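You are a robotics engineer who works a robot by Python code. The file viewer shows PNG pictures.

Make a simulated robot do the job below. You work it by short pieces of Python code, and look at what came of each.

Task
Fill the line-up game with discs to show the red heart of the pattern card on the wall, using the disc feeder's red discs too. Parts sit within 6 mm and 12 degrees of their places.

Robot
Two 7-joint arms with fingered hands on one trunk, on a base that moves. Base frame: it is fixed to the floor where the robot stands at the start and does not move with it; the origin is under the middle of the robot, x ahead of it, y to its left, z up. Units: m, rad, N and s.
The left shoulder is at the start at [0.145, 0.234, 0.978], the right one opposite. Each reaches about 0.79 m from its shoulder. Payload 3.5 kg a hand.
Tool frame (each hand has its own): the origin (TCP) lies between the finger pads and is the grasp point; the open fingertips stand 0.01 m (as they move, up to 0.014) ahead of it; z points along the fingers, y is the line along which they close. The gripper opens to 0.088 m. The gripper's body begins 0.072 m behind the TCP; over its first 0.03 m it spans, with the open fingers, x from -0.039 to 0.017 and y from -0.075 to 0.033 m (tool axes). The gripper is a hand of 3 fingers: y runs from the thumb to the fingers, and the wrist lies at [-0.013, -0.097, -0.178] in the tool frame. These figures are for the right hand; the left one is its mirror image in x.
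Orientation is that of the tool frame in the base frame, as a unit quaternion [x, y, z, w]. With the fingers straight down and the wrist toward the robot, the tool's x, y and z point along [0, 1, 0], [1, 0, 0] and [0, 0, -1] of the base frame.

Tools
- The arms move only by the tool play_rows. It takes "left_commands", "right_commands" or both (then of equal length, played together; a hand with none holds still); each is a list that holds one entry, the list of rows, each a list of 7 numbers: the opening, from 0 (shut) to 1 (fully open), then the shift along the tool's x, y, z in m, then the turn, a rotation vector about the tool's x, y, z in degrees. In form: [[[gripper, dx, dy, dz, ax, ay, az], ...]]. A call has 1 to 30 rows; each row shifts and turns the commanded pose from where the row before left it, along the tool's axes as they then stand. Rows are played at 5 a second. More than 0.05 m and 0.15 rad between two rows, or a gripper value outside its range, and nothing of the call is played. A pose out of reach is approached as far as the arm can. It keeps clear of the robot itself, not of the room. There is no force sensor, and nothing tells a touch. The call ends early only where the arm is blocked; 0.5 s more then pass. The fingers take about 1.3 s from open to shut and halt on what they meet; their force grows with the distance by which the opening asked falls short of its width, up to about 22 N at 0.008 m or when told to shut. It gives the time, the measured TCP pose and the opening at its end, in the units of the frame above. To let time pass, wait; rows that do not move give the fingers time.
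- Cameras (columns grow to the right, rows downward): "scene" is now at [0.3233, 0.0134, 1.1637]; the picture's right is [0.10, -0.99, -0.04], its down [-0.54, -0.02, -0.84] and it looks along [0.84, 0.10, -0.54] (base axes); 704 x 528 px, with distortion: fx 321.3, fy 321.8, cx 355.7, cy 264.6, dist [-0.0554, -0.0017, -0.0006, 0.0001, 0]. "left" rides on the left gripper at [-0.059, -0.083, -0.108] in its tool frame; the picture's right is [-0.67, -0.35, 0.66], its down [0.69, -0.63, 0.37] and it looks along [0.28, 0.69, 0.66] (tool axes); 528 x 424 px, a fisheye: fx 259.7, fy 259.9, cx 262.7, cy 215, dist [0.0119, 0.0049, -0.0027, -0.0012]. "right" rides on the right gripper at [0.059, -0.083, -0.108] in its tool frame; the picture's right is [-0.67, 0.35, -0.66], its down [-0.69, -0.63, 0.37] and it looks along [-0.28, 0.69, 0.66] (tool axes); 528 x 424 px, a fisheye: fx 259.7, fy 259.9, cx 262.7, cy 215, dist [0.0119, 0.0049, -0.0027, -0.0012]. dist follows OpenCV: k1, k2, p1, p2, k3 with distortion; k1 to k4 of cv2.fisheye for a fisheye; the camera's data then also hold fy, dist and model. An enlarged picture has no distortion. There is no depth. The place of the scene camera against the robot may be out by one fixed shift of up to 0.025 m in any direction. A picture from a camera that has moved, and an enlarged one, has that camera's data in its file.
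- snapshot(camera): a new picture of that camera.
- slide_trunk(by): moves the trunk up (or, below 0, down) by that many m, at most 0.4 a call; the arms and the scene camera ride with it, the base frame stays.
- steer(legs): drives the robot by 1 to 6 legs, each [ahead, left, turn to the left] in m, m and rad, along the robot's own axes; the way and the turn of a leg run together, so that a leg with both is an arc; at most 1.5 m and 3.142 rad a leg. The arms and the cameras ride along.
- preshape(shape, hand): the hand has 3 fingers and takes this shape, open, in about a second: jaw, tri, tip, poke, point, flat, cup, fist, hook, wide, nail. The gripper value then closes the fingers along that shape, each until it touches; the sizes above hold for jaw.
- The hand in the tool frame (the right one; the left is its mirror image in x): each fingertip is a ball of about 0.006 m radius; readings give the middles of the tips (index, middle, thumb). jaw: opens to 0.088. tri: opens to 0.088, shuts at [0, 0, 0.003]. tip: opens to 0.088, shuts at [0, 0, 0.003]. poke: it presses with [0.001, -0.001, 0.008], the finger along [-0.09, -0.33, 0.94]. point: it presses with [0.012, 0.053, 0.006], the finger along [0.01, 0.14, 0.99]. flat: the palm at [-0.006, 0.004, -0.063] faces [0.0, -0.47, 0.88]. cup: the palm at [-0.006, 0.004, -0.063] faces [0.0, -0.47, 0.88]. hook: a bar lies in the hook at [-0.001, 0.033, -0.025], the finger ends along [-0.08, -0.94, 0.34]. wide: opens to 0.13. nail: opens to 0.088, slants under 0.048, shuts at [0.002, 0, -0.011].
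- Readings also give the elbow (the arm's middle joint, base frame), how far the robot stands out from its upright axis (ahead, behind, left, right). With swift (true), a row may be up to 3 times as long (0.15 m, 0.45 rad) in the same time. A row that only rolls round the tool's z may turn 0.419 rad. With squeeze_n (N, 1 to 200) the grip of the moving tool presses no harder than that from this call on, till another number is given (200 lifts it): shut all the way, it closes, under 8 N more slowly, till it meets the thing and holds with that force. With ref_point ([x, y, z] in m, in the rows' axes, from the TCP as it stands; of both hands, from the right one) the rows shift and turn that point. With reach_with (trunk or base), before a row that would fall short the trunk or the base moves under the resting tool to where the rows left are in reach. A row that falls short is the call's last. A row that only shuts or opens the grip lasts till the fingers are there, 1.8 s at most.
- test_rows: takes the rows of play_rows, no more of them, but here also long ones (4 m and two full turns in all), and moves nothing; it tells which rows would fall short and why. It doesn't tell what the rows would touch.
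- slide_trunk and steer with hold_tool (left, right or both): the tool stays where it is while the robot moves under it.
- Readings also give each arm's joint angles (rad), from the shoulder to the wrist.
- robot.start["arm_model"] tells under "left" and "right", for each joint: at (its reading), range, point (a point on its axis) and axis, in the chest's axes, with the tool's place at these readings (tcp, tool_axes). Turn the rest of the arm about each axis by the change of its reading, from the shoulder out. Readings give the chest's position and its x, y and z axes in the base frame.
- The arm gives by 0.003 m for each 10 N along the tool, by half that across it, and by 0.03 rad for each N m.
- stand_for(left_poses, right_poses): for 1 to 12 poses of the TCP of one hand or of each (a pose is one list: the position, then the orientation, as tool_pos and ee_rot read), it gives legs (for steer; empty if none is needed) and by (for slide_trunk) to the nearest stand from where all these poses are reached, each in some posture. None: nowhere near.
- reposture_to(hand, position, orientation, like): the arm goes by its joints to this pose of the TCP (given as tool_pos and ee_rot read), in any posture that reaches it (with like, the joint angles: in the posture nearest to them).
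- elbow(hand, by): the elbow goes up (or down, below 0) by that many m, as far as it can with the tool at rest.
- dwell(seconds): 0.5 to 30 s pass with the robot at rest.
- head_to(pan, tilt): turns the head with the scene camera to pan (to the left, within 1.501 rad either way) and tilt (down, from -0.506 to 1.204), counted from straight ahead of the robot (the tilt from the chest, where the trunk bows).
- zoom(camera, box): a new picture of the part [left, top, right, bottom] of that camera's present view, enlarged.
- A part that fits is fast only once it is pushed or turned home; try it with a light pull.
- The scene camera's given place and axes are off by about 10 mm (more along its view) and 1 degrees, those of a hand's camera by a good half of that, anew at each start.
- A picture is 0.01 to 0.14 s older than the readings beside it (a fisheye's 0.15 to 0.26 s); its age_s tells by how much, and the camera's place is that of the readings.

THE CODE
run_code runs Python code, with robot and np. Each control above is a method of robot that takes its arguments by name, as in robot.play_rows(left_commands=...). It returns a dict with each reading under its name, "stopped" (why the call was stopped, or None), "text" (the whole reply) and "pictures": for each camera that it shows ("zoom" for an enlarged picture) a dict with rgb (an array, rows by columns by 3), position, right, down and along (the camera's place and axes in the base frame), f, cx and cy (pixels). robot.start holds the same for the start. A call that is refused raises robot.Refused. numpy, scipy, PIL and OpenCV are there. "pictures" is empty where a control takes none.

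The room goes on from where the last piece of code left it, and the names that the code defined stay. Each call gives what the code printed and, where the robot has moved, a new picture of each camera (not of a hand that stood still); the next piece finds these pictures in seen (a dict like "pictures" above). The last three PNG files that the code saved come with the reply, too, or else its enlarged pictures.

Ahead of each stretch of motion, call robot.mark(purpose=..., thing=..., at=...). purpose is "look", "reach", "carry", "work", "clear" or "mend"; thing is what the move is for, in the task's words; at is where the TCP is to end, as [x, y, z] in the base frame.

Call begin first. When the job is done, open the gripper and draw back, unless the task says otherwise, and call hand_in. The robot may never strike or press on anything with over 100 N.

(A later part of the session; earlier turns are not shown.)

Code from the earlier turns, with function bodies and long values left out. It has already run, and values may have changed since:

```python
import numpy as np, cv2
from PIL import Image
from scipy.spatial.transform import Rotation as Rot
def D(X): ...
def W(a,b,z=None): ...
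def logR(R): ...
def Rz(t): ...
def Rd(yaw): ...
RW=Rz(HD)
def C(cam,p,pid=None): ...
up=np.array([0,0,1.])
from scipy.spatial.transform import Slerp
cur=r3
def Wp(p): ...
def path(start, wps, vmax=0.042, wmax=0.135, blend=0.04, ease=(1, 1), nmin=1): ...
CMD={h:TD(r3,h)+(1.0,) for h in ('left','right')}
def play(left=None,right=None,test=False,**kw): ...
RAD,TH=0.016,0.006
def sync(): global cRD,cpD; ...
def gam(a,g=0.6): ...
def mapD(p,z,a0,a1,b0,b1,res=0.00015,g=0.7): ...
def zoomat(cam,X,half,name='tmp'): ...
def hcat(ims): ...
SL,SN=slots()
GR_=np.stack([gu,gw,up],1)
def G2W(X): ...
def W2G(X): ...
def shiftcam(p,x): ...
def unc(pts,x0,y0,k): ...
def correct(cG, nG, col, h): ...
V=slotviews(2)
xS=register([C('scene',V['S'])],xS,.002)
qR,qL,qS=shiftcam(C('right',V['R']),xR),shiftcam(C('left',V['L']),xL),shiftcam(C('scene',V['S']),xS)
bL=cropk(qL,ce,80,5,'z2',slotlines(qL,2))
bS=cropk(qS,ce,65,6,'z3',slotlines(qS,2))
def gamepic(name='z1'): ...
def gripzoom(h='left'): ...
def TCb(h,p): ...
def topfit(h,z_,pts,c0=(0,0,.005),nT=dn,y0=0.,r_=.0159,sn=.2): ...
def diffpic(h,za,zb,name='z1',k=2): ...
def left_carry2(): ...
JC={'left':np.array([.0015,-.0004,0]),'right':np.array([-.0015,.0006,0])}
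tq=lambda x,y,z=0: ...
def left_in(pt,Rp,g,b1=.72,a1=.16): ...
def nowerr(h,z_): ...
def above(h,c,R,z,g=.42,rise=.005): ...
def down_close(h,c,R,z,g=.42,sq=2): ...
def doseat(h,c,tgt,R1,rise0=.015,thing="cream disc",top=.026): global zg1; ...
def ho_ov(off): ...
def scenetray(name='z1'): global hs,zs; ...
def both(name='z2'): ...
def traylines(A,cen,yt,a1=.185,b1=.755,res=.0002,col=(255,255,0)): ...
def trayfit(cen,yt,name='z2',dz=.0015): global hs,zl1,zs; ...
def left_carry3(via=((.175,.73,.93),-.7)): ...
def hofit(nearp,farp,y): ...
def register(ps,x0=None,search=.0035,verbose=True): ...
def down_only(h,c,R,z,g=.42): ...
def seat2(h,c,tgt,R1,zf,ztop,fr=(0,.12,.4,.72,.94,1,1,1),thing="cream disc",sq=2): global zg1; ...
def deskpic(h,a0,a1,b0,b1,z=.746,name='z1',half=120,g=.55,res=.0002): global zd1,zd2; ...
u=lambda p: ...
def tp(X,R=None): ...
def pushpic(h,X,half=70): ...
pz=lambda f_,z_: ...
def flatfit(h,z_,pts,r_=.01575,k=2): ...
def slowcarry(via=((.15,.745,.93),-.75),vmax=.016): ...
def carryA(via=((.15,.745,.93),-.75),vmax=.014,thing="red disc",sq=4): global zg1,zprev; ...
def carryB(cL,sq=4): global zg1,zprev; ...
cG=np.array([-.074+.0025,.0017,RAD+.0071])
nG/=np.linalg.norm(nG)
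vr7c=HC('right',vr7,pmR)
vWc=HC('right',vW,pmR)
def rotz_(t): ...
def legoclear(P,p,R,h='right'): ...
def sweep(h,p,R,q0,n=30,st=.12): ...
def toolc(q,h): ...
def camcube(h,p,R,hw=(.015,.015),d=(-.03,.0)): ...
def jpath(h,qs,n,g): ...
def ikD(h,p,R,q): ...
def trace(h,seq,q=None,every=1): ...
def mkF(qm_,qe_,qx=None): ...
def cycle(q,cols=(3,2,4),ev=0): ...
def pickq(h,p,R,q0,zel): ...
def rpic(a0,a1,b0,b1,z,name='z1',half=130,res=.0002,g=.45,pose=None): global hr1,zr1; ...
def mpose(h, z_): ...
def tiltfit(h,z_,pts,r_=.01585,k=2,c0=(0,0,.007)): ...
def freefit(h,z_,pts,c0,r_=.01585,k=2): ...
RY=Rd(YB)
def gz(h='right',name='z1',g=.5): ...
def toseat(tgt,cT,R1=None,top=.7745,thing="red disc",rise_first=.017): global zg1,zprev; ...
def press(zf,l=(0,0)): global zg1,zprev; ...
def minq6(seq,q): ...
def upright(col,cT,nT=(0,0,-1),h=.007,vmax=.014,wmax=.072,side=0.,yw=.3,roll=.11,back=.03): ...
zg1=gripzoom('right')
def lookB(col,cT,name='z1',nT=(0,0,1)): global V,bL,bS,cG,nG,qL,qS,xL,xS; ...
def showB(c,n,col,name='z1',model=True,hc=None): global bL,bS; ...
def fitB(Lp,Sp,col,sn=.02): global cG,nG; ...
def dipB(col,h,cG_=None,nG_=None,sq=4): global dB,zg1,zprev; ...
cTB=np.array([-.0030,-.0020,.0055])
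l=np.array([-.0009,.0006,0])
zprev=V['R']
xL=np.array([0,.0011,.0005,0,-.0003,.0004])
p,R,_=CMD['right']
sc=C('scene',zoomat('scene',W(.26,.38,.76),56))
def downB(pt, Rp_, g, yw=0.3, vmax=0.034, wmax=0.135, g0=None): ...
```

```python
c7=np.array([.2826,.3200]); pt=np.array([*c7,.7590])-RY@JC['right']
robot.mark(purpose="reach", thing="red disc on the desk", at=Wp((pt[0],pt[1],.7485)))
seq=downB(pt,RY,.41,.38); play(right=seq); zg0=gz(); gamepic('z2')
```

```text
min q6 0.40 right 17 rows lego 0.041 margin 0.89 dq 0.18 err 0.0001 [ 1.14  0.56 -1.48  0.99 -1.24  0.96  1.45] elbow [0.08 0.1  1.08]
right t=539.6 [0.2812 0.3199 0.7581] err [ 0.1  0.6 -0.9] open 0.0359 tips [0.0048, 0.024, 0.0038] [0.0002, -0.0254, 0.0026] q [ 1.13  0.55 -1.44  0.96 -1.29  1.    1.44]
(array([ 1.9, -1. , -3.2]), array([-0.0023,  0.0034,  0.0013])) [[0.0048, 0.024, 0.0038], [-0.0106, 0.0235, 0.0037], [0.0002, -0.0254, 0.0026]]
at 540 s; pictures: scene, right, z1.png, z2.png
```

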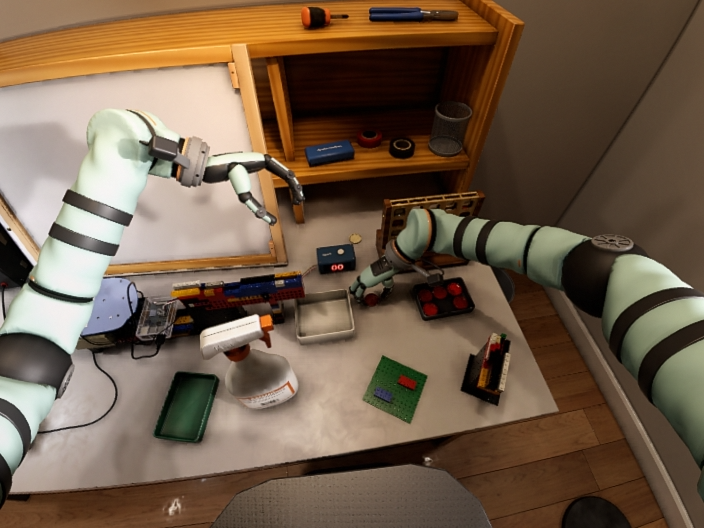

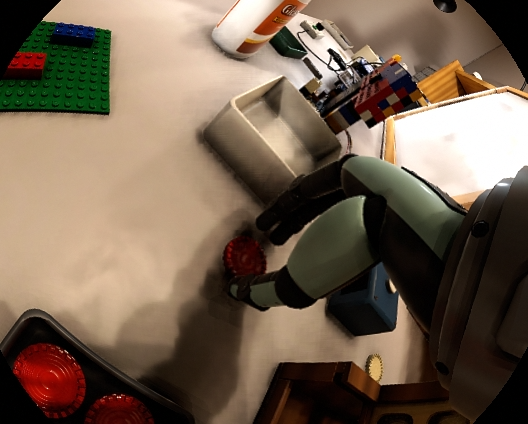

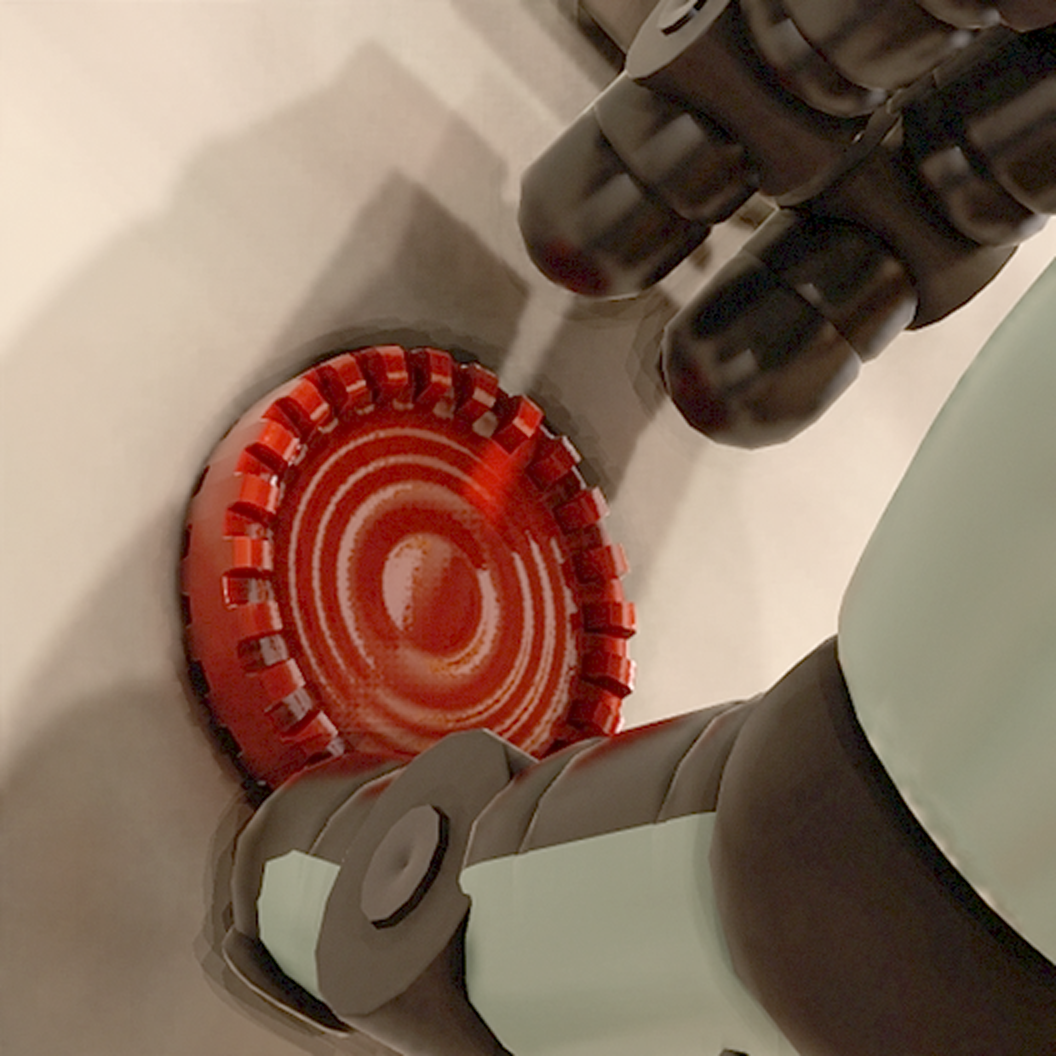

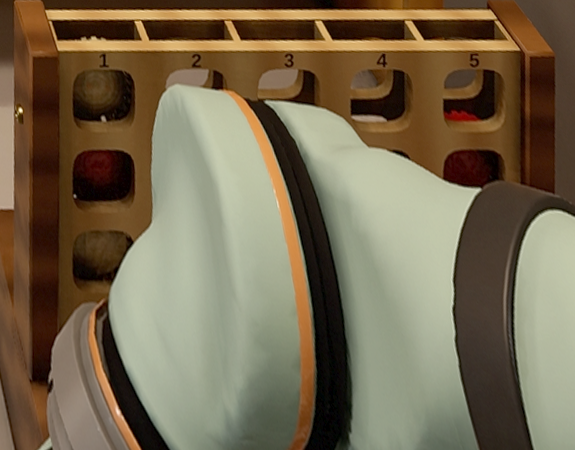

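```python
pts=[(385,346),(432,350),(480,366),(527,397),(568,438),(600,490),(623,548),(635,608),(635,668),(620,725),(337,357),(297,385),(262,420),(241,475),(233,548),(241,620),(262,685),(296,742)]
c,nT=tiltfit('right',zg0,pts,c0=(0,0,.016))
def atdepth(h,c,z): 
    o=TCb(h,zg0)['position']; return o+(c-o)*(z-o[2])/(c[2]-o[2])
zc_=mpose('right',zg0)[0][2]-.7424+.0013; print(np.round(atdepth('right',c,zc_)*1e3,2))
```

```text
level fit [-1.45  1.13 17.47] rms 0.76 desk [0.2826 0.321  0.7406]
[-0.67 -0.03 15.86]
at 540 s; pictures: none, as the robot has not moved
```

```python
p,R,g=CMD['right']; cN=(p+R@np.array([-.0006,.0009,0]))[:2]
down_only('right',cN,RY,.7492,g=.41); zg0=gz()
```

```text
right t=540.6 [0.2812 0.3183 0.7498] err [ 1.  -1.2  0.6] open 0.0359 tips [0.0048, 0.024, 0.0038] [0.0002, -0.0254, 0.0026] q [ 1.11  0.53 -1.44  0.93 -1.28  1.    1.41]
(array([ 1.7, -1.9, -0.4]), array([-0.0043,  0.0033, -0.0017])) [[0.0048, 0.024, 0.0038], [-0.0095, 0.0241, 0.0035], [0.0002, -0.0254, 0.0026]]
at 541 s; pictures: scene, right, z1.png
```

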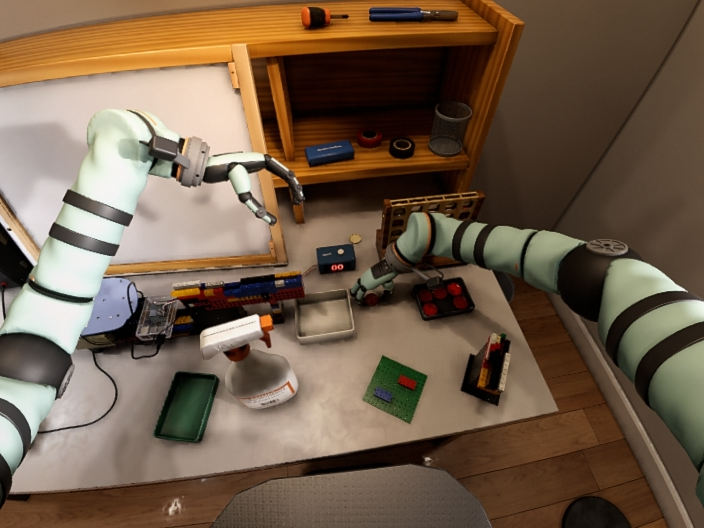

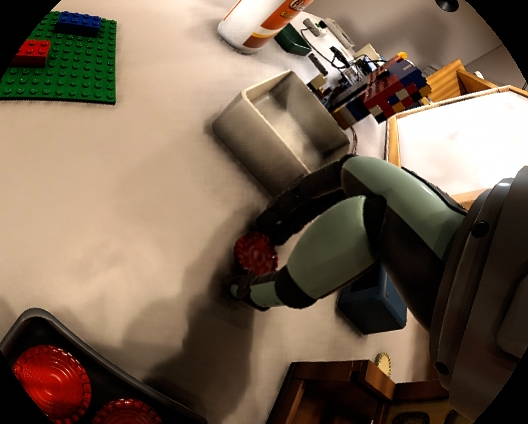

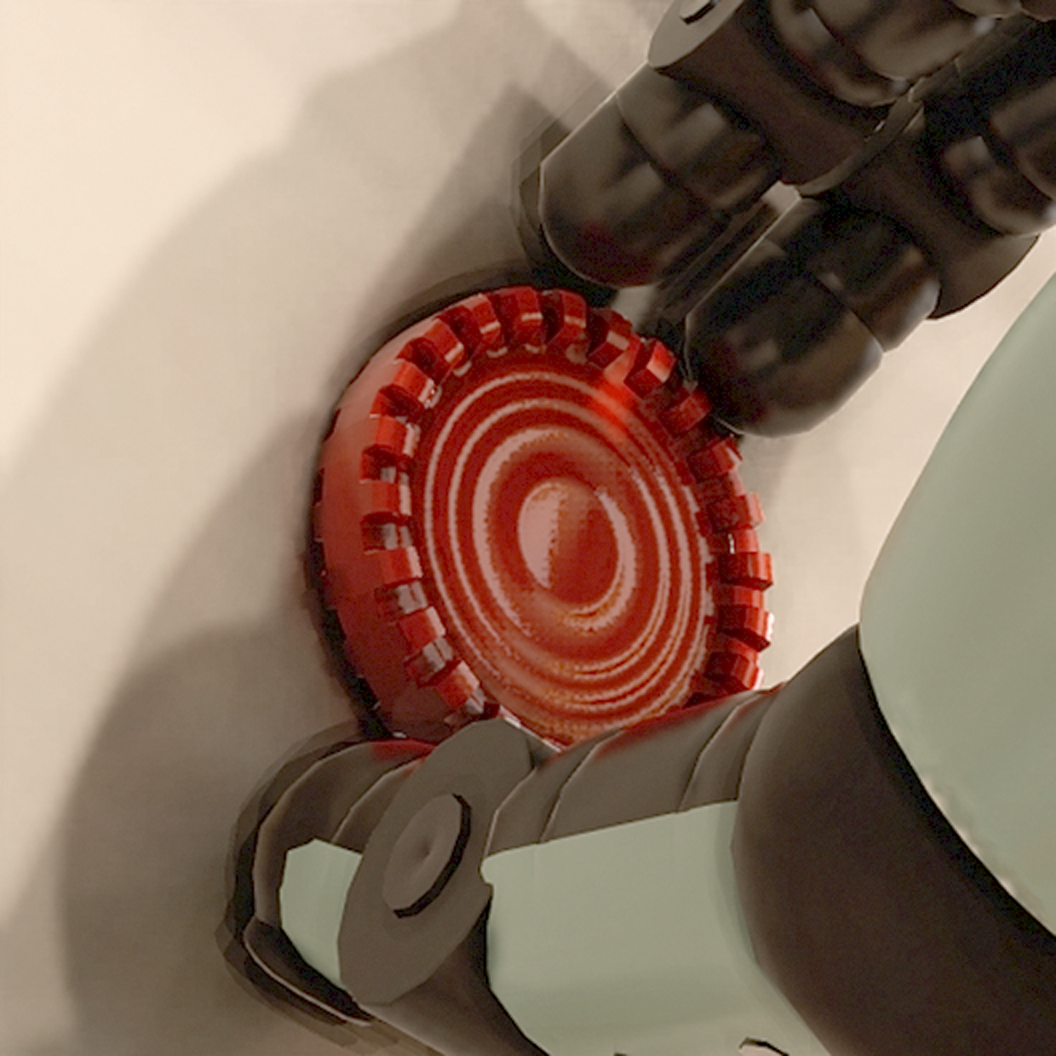

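```python
def closeR(dz=-.0007,l=(0,0)):
    global zg1
    p,R,g=CMD['right']; p=p+up*dz+R@np.array([l[0],l[1],0])
    play(right=[(p,R,g),(p,R,0),(p,R,0),(p+up*.0003,R,0)],squeeze_n=2); zg1=gz()
closeR(-.0008,(0,.0005))
sc=C('scene',zoomat('scene',W(.26,.16,.75),44)); Image.fromarray(mapD(sc,.7595,.20,.32,.09,.24,res=.0002,g=.45)).save('z2.png')
```

```text
right t=541.7 [0.2812 0.3199 0.75  ] err [ 1.1 -0.2  1.3] open 0.0268 tips [0.0047, 0.0189, 0.0037] [0.0001, -0.0224, 0.0025] q [ 1.12  0.52 -1.44  0.93 -1.28  0.99  1.42]
(array([ 0.8, -0.1,  0.2]), array([-0.0023,  0.0004,  0.0011])) [[0.0047, 0.0189, 0.0037], [-0.0087, 0.0187, 0.0038], [0.0001, -0.0224, 0.0025]]
at 542 s; pictures: scene, right, z1.png, z2.png
```

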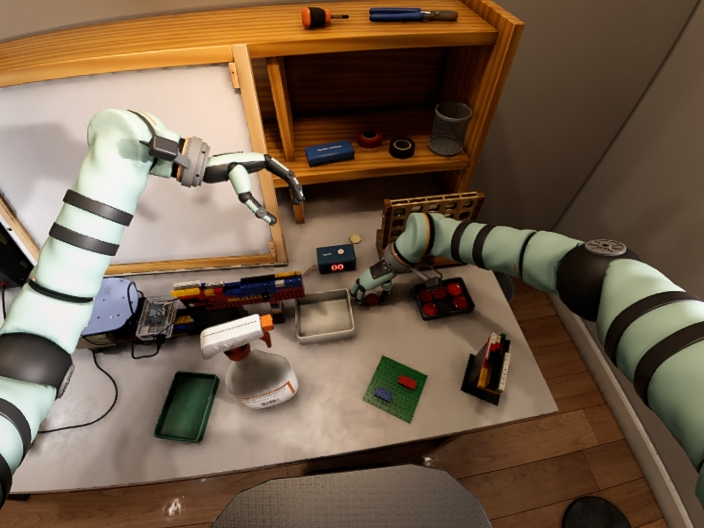

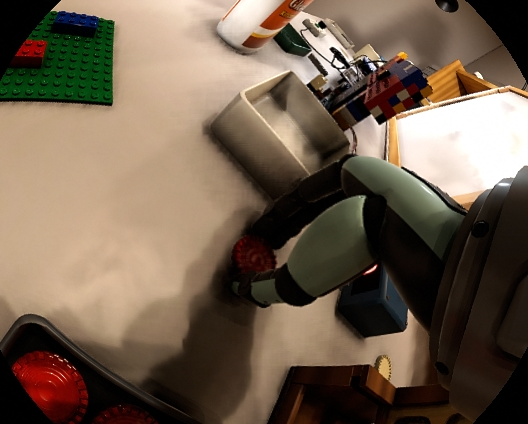

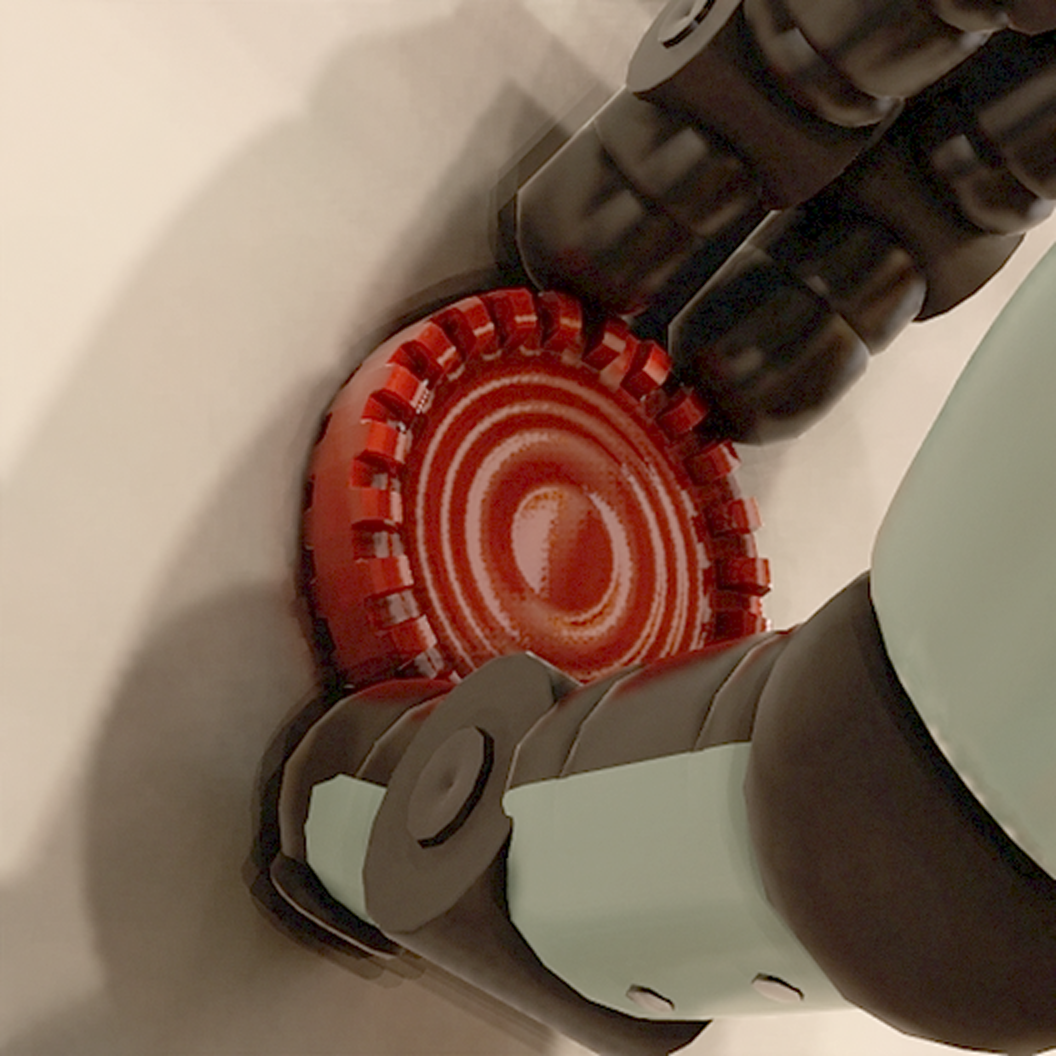

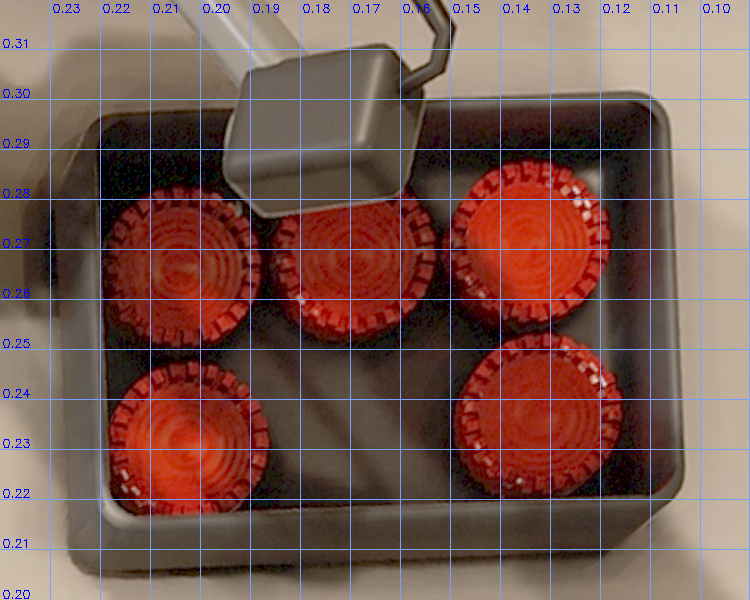

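```python
toseat((.2865,.2165),(-.0022,-.001),rise_first=.055)
rpic(.24,.32,.16,.26,.7595,half=90,res=.00013)
```

```text
[[0.2802, 0.3201, 0.7502], [0.2802, 0.3201, 0.7527], [0.2804, 0.3152, 0.7545], [0.2808, 0.3059, 0.7579], [0.2811, 0.2966, 0.7614], [0.2815, 0.2873, 0.7648], [0.2819, 0.278, 0.7682], [0.2822, 0.2687, 0.7716], [0.2826, 0.259, 0.7732], [0.283, 0.2491, 0.7735], [0.2834, 0.2392, 0.7738], [0.2838, 0.2293, 0.7741], [0.2841, 0.2205, 0.7744], [0.2842, 0.2174, 0.7745]]
right 14 rows lego 0.071 margin 0.92 dq 0.03 err 0.0001 [ 1.09  0.74 -1.4   1.   -1.23  1.13  1.23] elbow [0.06 0.04 1.09]
right t=545.0 [0.2835 0.2176 0.7742] err [-0.8  0.2 -0.3] open 0.0261 tips [0.0051, 0.0181, 0.0026] [-0.0005, -0.0211, 0.0027] q [ 1.1   0.74 -1.4   0.98 -1.23  1.14  1.22]
pose err [-0.1  0.2 -0.3]
at 545 s; pictures: scene, right, z2.png, z1.png
```

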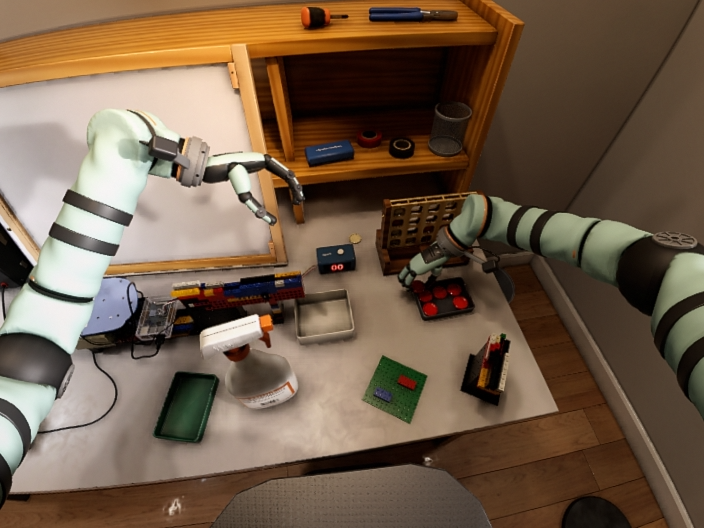

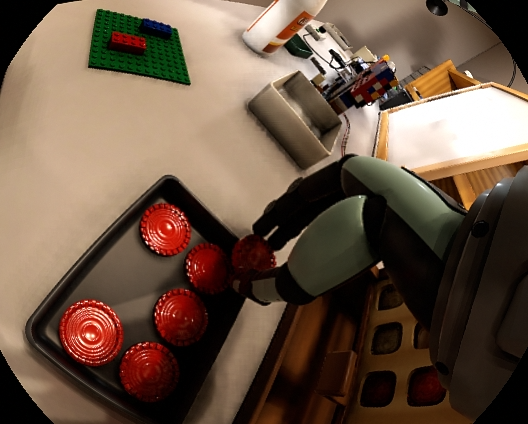

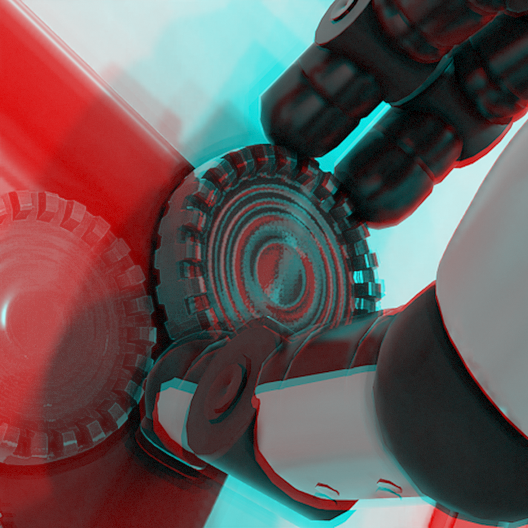

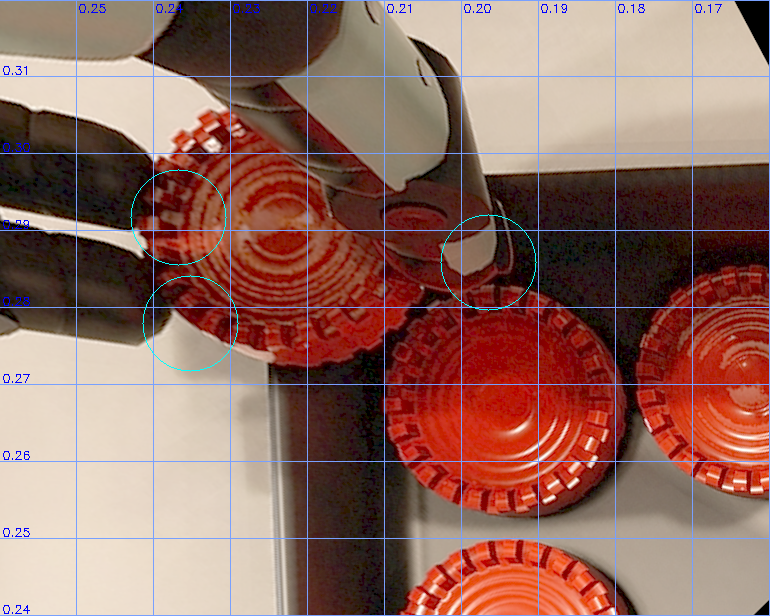

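```python
press(.7683)
```

```text
right t=545.9 [0.2844 0.2172 0.7684] err [ 0.2 -0.2  0.1] open 0.026 tips [0.0051, 0.0181, 0.0026] [-0.0005, -0.0211, 0.0027] q [ 1.09  0.72 -1.4   0.95 -1.23  1.14  1.2 ]
(array([ 1.6, -1. , -0.8]), array([-0.005 ,  0.0016, -0.0009])) [[0.0051, 0.0181, 0.0026], [-0.0098, 0.0185, 0.0035], [-0.0005, -0.0211, 0.0027]]
at 546 s; pictures: scene, right, z1.png, z2.png
```

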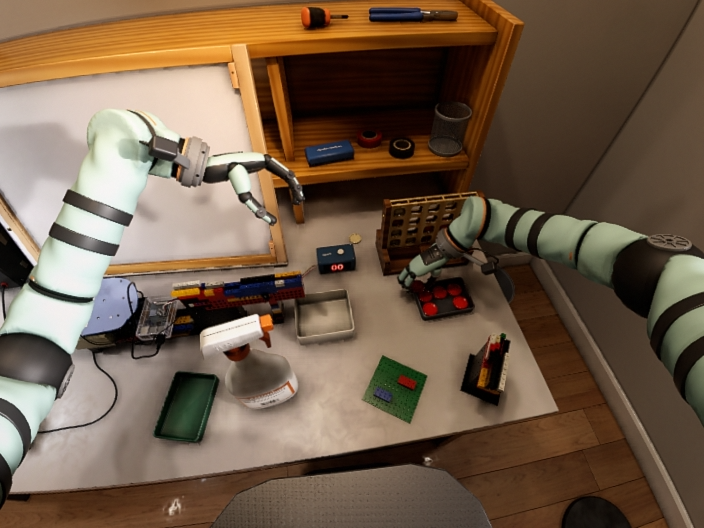

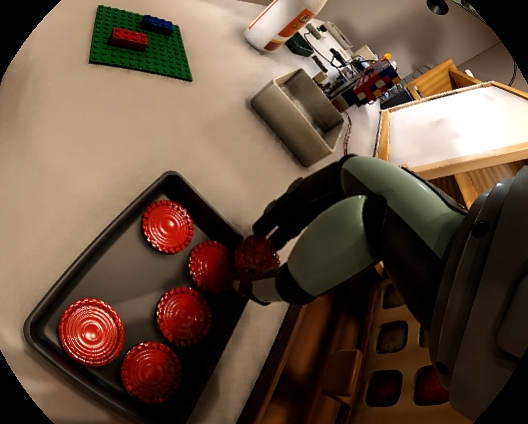

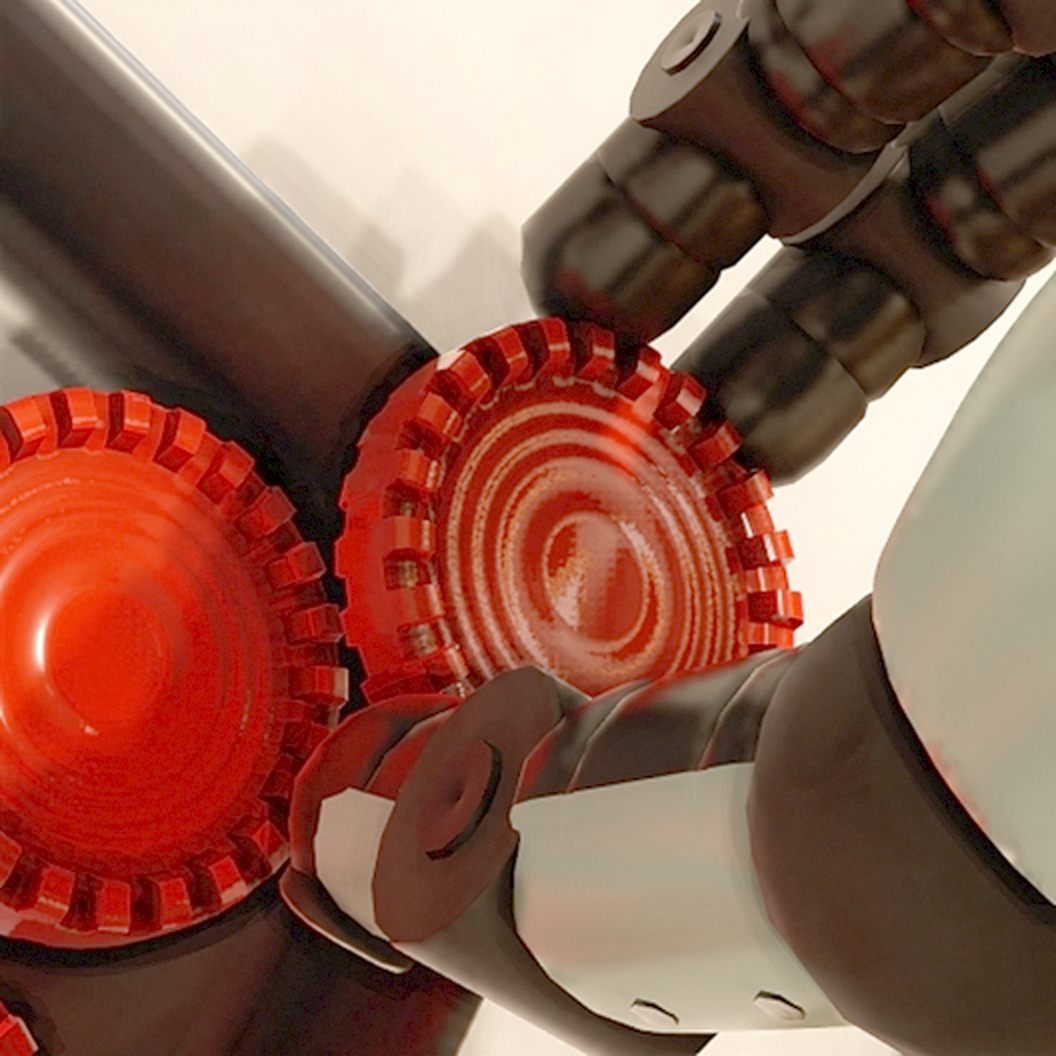

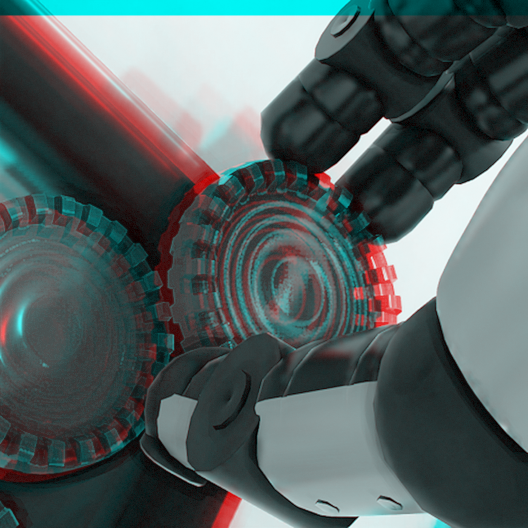

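```python
pts=[(497,330),(546,318),(596,322),(644,345),(691,377),(732,424),(765,478),(791,538),(802,600),(457,357),(423,396),(402,455),(396,525),(402,595),(425,660)]
cH,nH=topfit('right',zg1,unc(pts,0,0,2),y0=-.0003)
def planB(col,cT,nT,h=.006,**kw):
    s0,K,kw2=upright(col,cT,nT=nT,h=h,**kw); seq=s0+path(s0[-1],K,**kw2); sync(); print('min q6 %.2f'%minq6(seq,cur['right_joint angles']),end=' '); trace('right',seq,None,0); return seq,K[-1]
cTB=cH+np.array([-.0009,-.0014,.0003]); print(cTB)
for yw in (.3,.4): seq,Kf=planB(3,cTB,nH,yw=yw,vmax=.0145,wmax=.075,back=.025)
for s_ in seq[::3]: print(np.round(s_[0],3),np.round(s_[1][:,2],2))
```

```text
disc in tool [-3.7  -0.29  6.23] [ 0.021  0.01  -1.   ] r 15.88 rms 0.45
[-0.0046 -0.0017  0.0065]
min q6 0.40 right 29 rows lego 0.052 margin 0.92 dq 0.10 err 0.0001 [ 0.41  0.59 -0.29  1.42 -0.95  0.51 -0.11] elbow [-0.07  0.03  0.96]
min q6 0.42 right 30 rows lego 0.054 margin 0.93 dq 0.09 err 0.0001 [ 0.42  0.61 -0.31  1.42 -0.9   0.49 -0.13] elbow [-0.07  0.03  0.97]
[0.284 0.217 0.77 ] [ 0.  0. -1.]
[0.285 0.217 0.794] [ 0.02  0.01 -1.  ]
[0.293 0.212 0.818] [ 0.2   0.07 -0.98]
[0.301 0.206 0.841] [ 0.38  0.15 -0.91]
[0.31  0.201 0.864] [ 0.53  0.24 -0.81]
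[0.319 0.196 0.885] [ 0.67  0.3  -0.68]
[0.331 0.191 0.9  ] [ 0.81  0.25 -0.53]
[0.342 0.186 0.915] [ 0.92  0.18 -0.36]
[0.354 0.181 0.931] [ 0.98  0.09 -0.17]
[0.372 0.177 0.942] [ 1.    0.01 -0.02]
at 546 s; pictures: none, as the robot has not moved
```

```python
seq,Kf=planB(3,cTB,nH,yw=.35,vmax=.0145,wmax=.075,back=.025,roll=.12); assert len(seq)<=30
robot.mark(purpose="carry", thing="red disc to column 3", at=Wp(Kf[0]-up*.009))
zprev=zg1; play(right=seq,squeeze_n=4)
xL0=np.array([0,.0011,.0005,0,-.0003,.0004])
def lookB(col,cT,name='z1',nT=(0,0,1)):
    global V,xL,xS,qL,qS,cG,nG
    Xs=W(*SL[col-1]); V=dict(S=zoomat('scene',Xs,44),L=zoomat('left',Xs,44),R=gripzoom('right'))
    xS=register([C('scene',V['S'])],xS,.003,False); qS=shiftcam(C('scene',V['S']),xS)
    xL=register1([C('left',V['L'])],xL0,.0018,False)[0]; qL=shiftcam(C('left',V['L']),xL)
    pm,Rm=mpose('right',V['R']); c=W(*(pm+Rm@np.array(cT))); n=RW@Rm@np.array(nT,float); n/=np.linalg.norm(n); cG,nG=W2G(c),n@GR_
    print('by pose: u %.2f w %.2f h %.2f'%(cG[0]*1e3-37*(col-3),cG[1]*1e3,(cG[2]-RAD)*1e3),np.round(nG,3),'xL',np.round(xL*1e3,1),'xS',np.round(xS*1e3,1))
    showB(c,n,col,name)
lookB(3,cTB,nT=-nH); diffpic('right',zprev,V['R'],'z2',k=1)
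```

```text
min q6 0.41 right 29 rows lego 0.052 margin 0.93 dq 0.09 err 0.0001 [ 0.41  0.6  -0.3   1.41 -0.92  0.5  -0.13] elbow [-0.07  0.03  0.96]
right t=552.2 [0.388  0.1768 0.9403] err [-0.6 -0.1  0.7] open 0.0261 tips [0.0051, 0.0181, 0.0026] [-0.0011, -0.0212, 0.0023] q [ 0.42  0.6  -0.3   1.4  -0.91  0.5  -0.13]
by pose: u 0.69 w 0.10 h 5.77 [ 0.002  1.    -0.001] xL [ 0.   1.6  0.  -0.1 -0.3  0.6] xS [ 0.3  1.6 -1.7 -0.1  1.  -0.5]
at 552 s; pictures: scene, right, z1.png, z2.png
```

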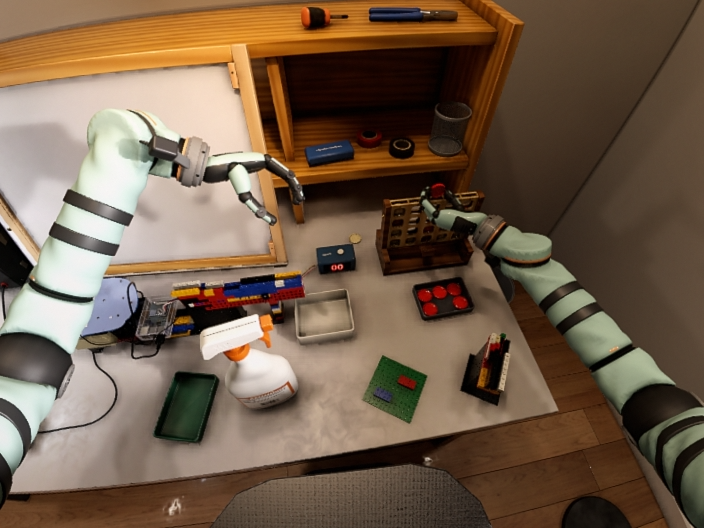

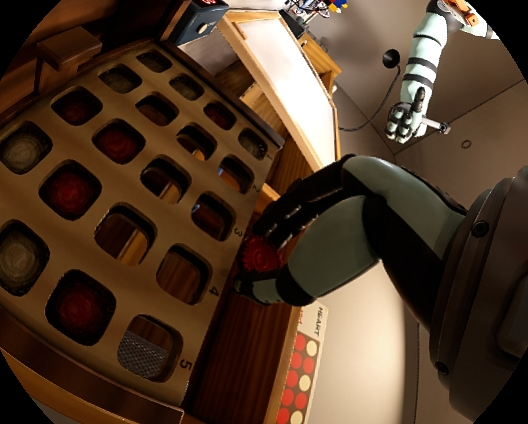

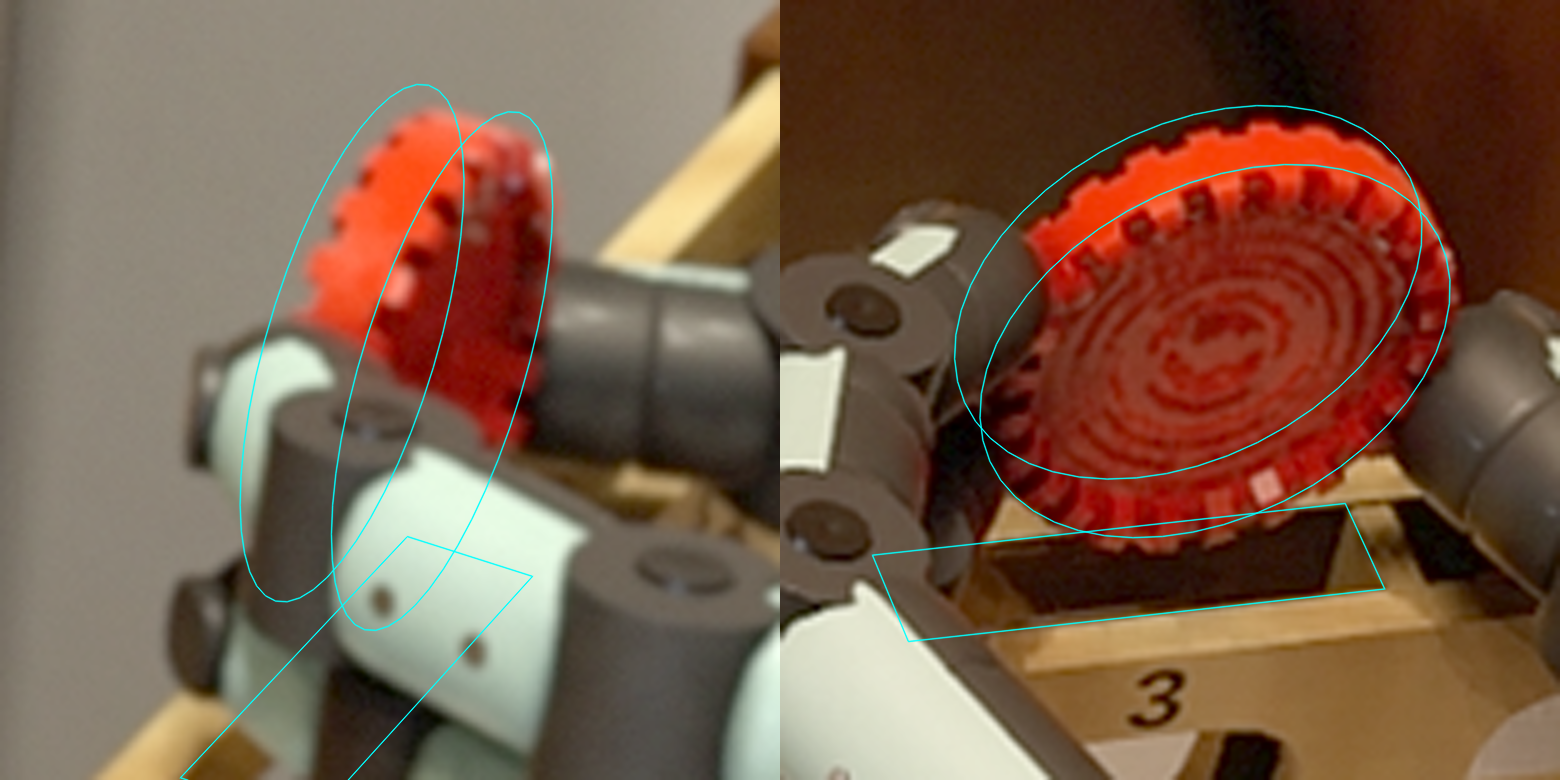

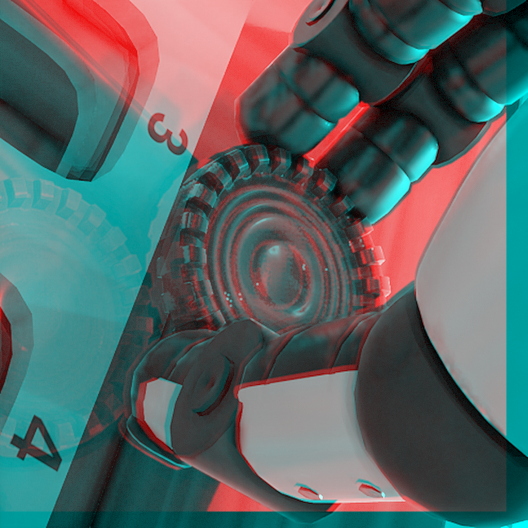

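```python
Lp=[(306,268),(333,215),(361,165),(393,126),(430,108),(485,118),(525,133),(551,160),(561,210),(560,255),(553,320),(542,380),(528,440)]
Sp=[(1026,235),(1075,188),(1128,158),(1190,135),(1252,122),(1315,126),(1368,145),(1410,180),(1440,230),(1458,275),(1458,315),(1440,368),(1415,415),(1385,458),(1335,492),(1280,522),(1225,543),(1170,552),(1120,550),(1072,538),(1032,512),(1003,480),(992,430)]
fitB(Lp,Sp,3,sn=.01)
```

```text
LS: u 1.47 w -0.54 n [ 0.01   1.    -0.007] foot w -0.65 h 4.76 pad [-0.98 -0.31] rms 0.65
at 552 s; pictures: z1.png
```

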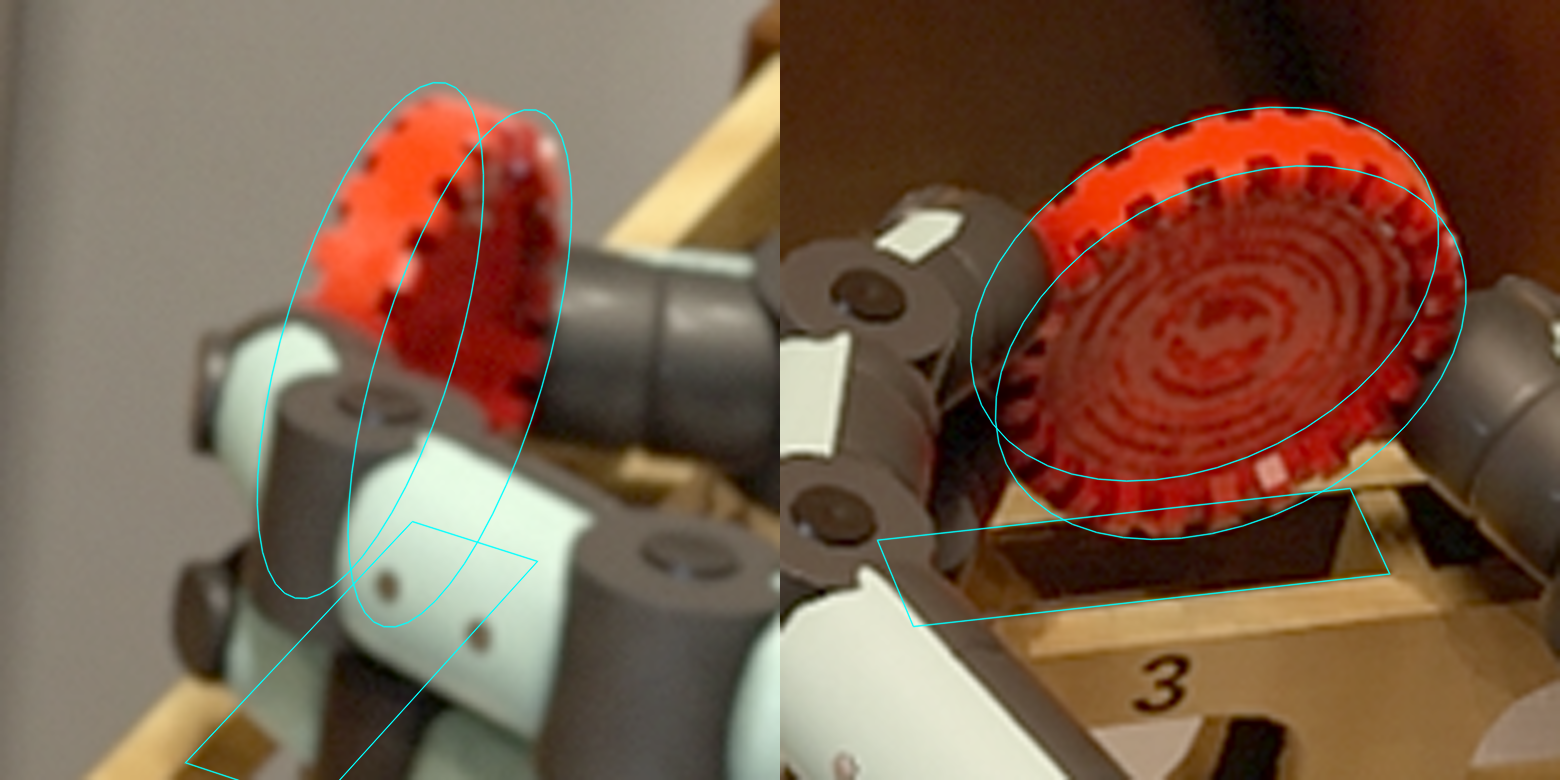

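```python
def dipB(col,h,cG_=None,nG_=None,sq=4):
    global zprev,cTB
    cG_=cG if cG_ is None else np.array(cG_); nG_=nG if nG_ is None else np.array(nG_)/np.linalg.norm(nG_)
    pm,Rm=mpose('right',V['R']); cTB=Rm.T@(D(G2W(cG))-pm); print('disc in hand by L,S',np.round(cTB*1e3,1))
    p,R,g=CMD['right']; tp_,tR=correct(cG_,nG_,col,h); dz=tp_[2]-p[2]; print('corr',np.round((tp_-p)*1e3,2),np.round(logR(tR@R.T),3))
    fr=(.9,.6,.25,0) if dz<-.005 else (.6,0)
    zprev=V['R']; play(right=[(tp_-[0,0,dz*f],tR,0) for f in fr],squeeze_n=sq)
    lookB(col,cTB,nT=-nH); diffpic('right',zprev,V['R'],'z2',k=1)
dipB(3,-.0032,cG_=cG+np.array([0,.0002,0]),nG_=(.005,1,-.004))
```

```text
disc in hand by L,S [-3.7 -2.6  5.9]
corr [ 0.33  1.43 -7.99] [-0.    -0.004  0.005]
right t=553.5 [0.3894 0.1785 0.9325] err [0.5 0.1 0.9] open 0.0238 tips [0.0051, 0.0181, 0.0026] [0.0001, -0.021, 0.0035] q [ 0.42  0.57 -0.29  1.37 -0.91  0.55 -0.19]
by pose: u -0.14 w 0.73 h -2.72 [-0.009  1.     0.006] xL [-3.2 -0.5  3.1 -0.1 -2.8 -0.7] xS [ 0.4  1.1 -1.4 -0.   1.2 -0.5]
at 553 s; pictures: scene, right, z1.png, z2.png
```

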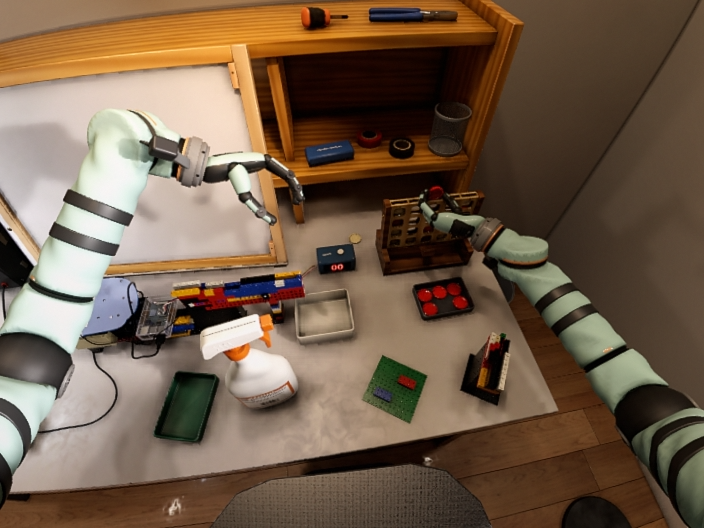

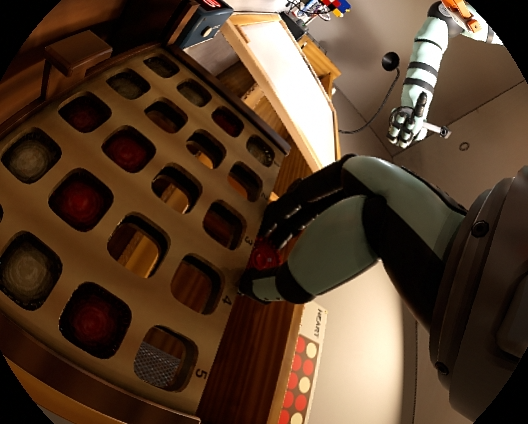

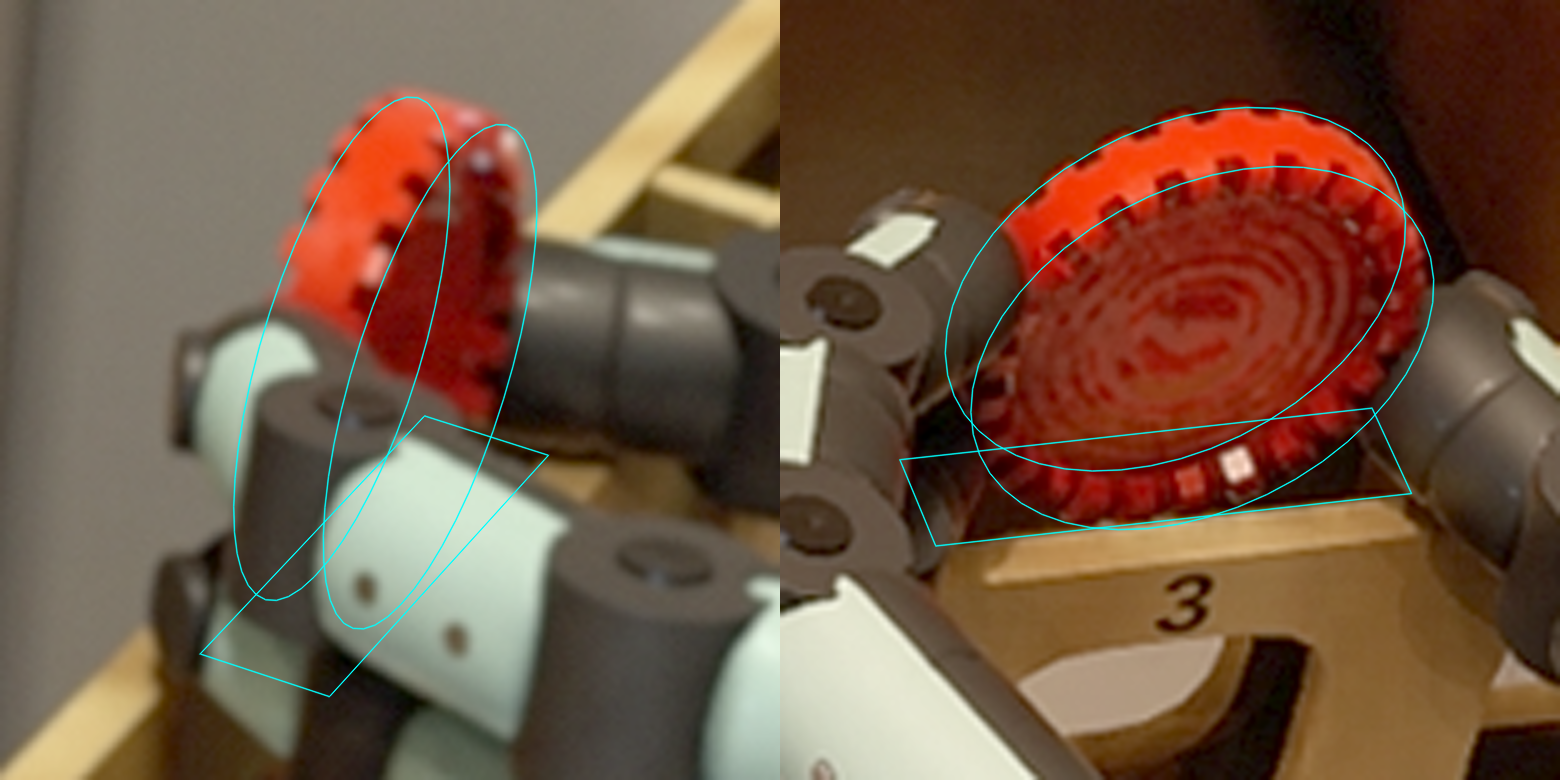

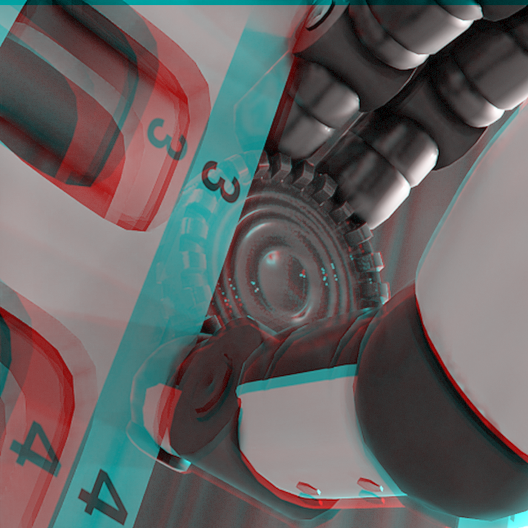

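```python
Lp=[(279,248),(305,192),(333,142),(363,105),(398,89),(455,98),(495,113),(517,140),(525,190),(523,240),(515,300),(505,360),(490,415)]
Sp=[(1003,218),(1052,170),(1105,140),(1165,116),(1228,103),(1290,106),(1342,125),(1383,158),(1411,208),(1427,255),(1428,295),(1410,348),(1385,397),(1355,440),(1305,473),(1250,502),(1195,520),(1050,515),(1010,492),(980,462),(972,410)]
for xl in (xL,xL0):
    qL=shiftcam(C('left',V['L']),xl); b_=(bL,bS); cg_=cG.copy(); fitB(Lp,Sp,3,sn=.01); bL,bS=b_
```

```text
LS: u 0.13 w 1.54 n [-0.016  1.    -0.001] foot w 1.53 h -3.07 pad [0.75 0.06] rms 0.74
LS: u 0.34 w 1.95 n [-0.018  1.    -0.005] foot w 1.87 h -3.54 pad [0.15 0.09] rms 0.59
at 553 s; pictures: z1.png
```

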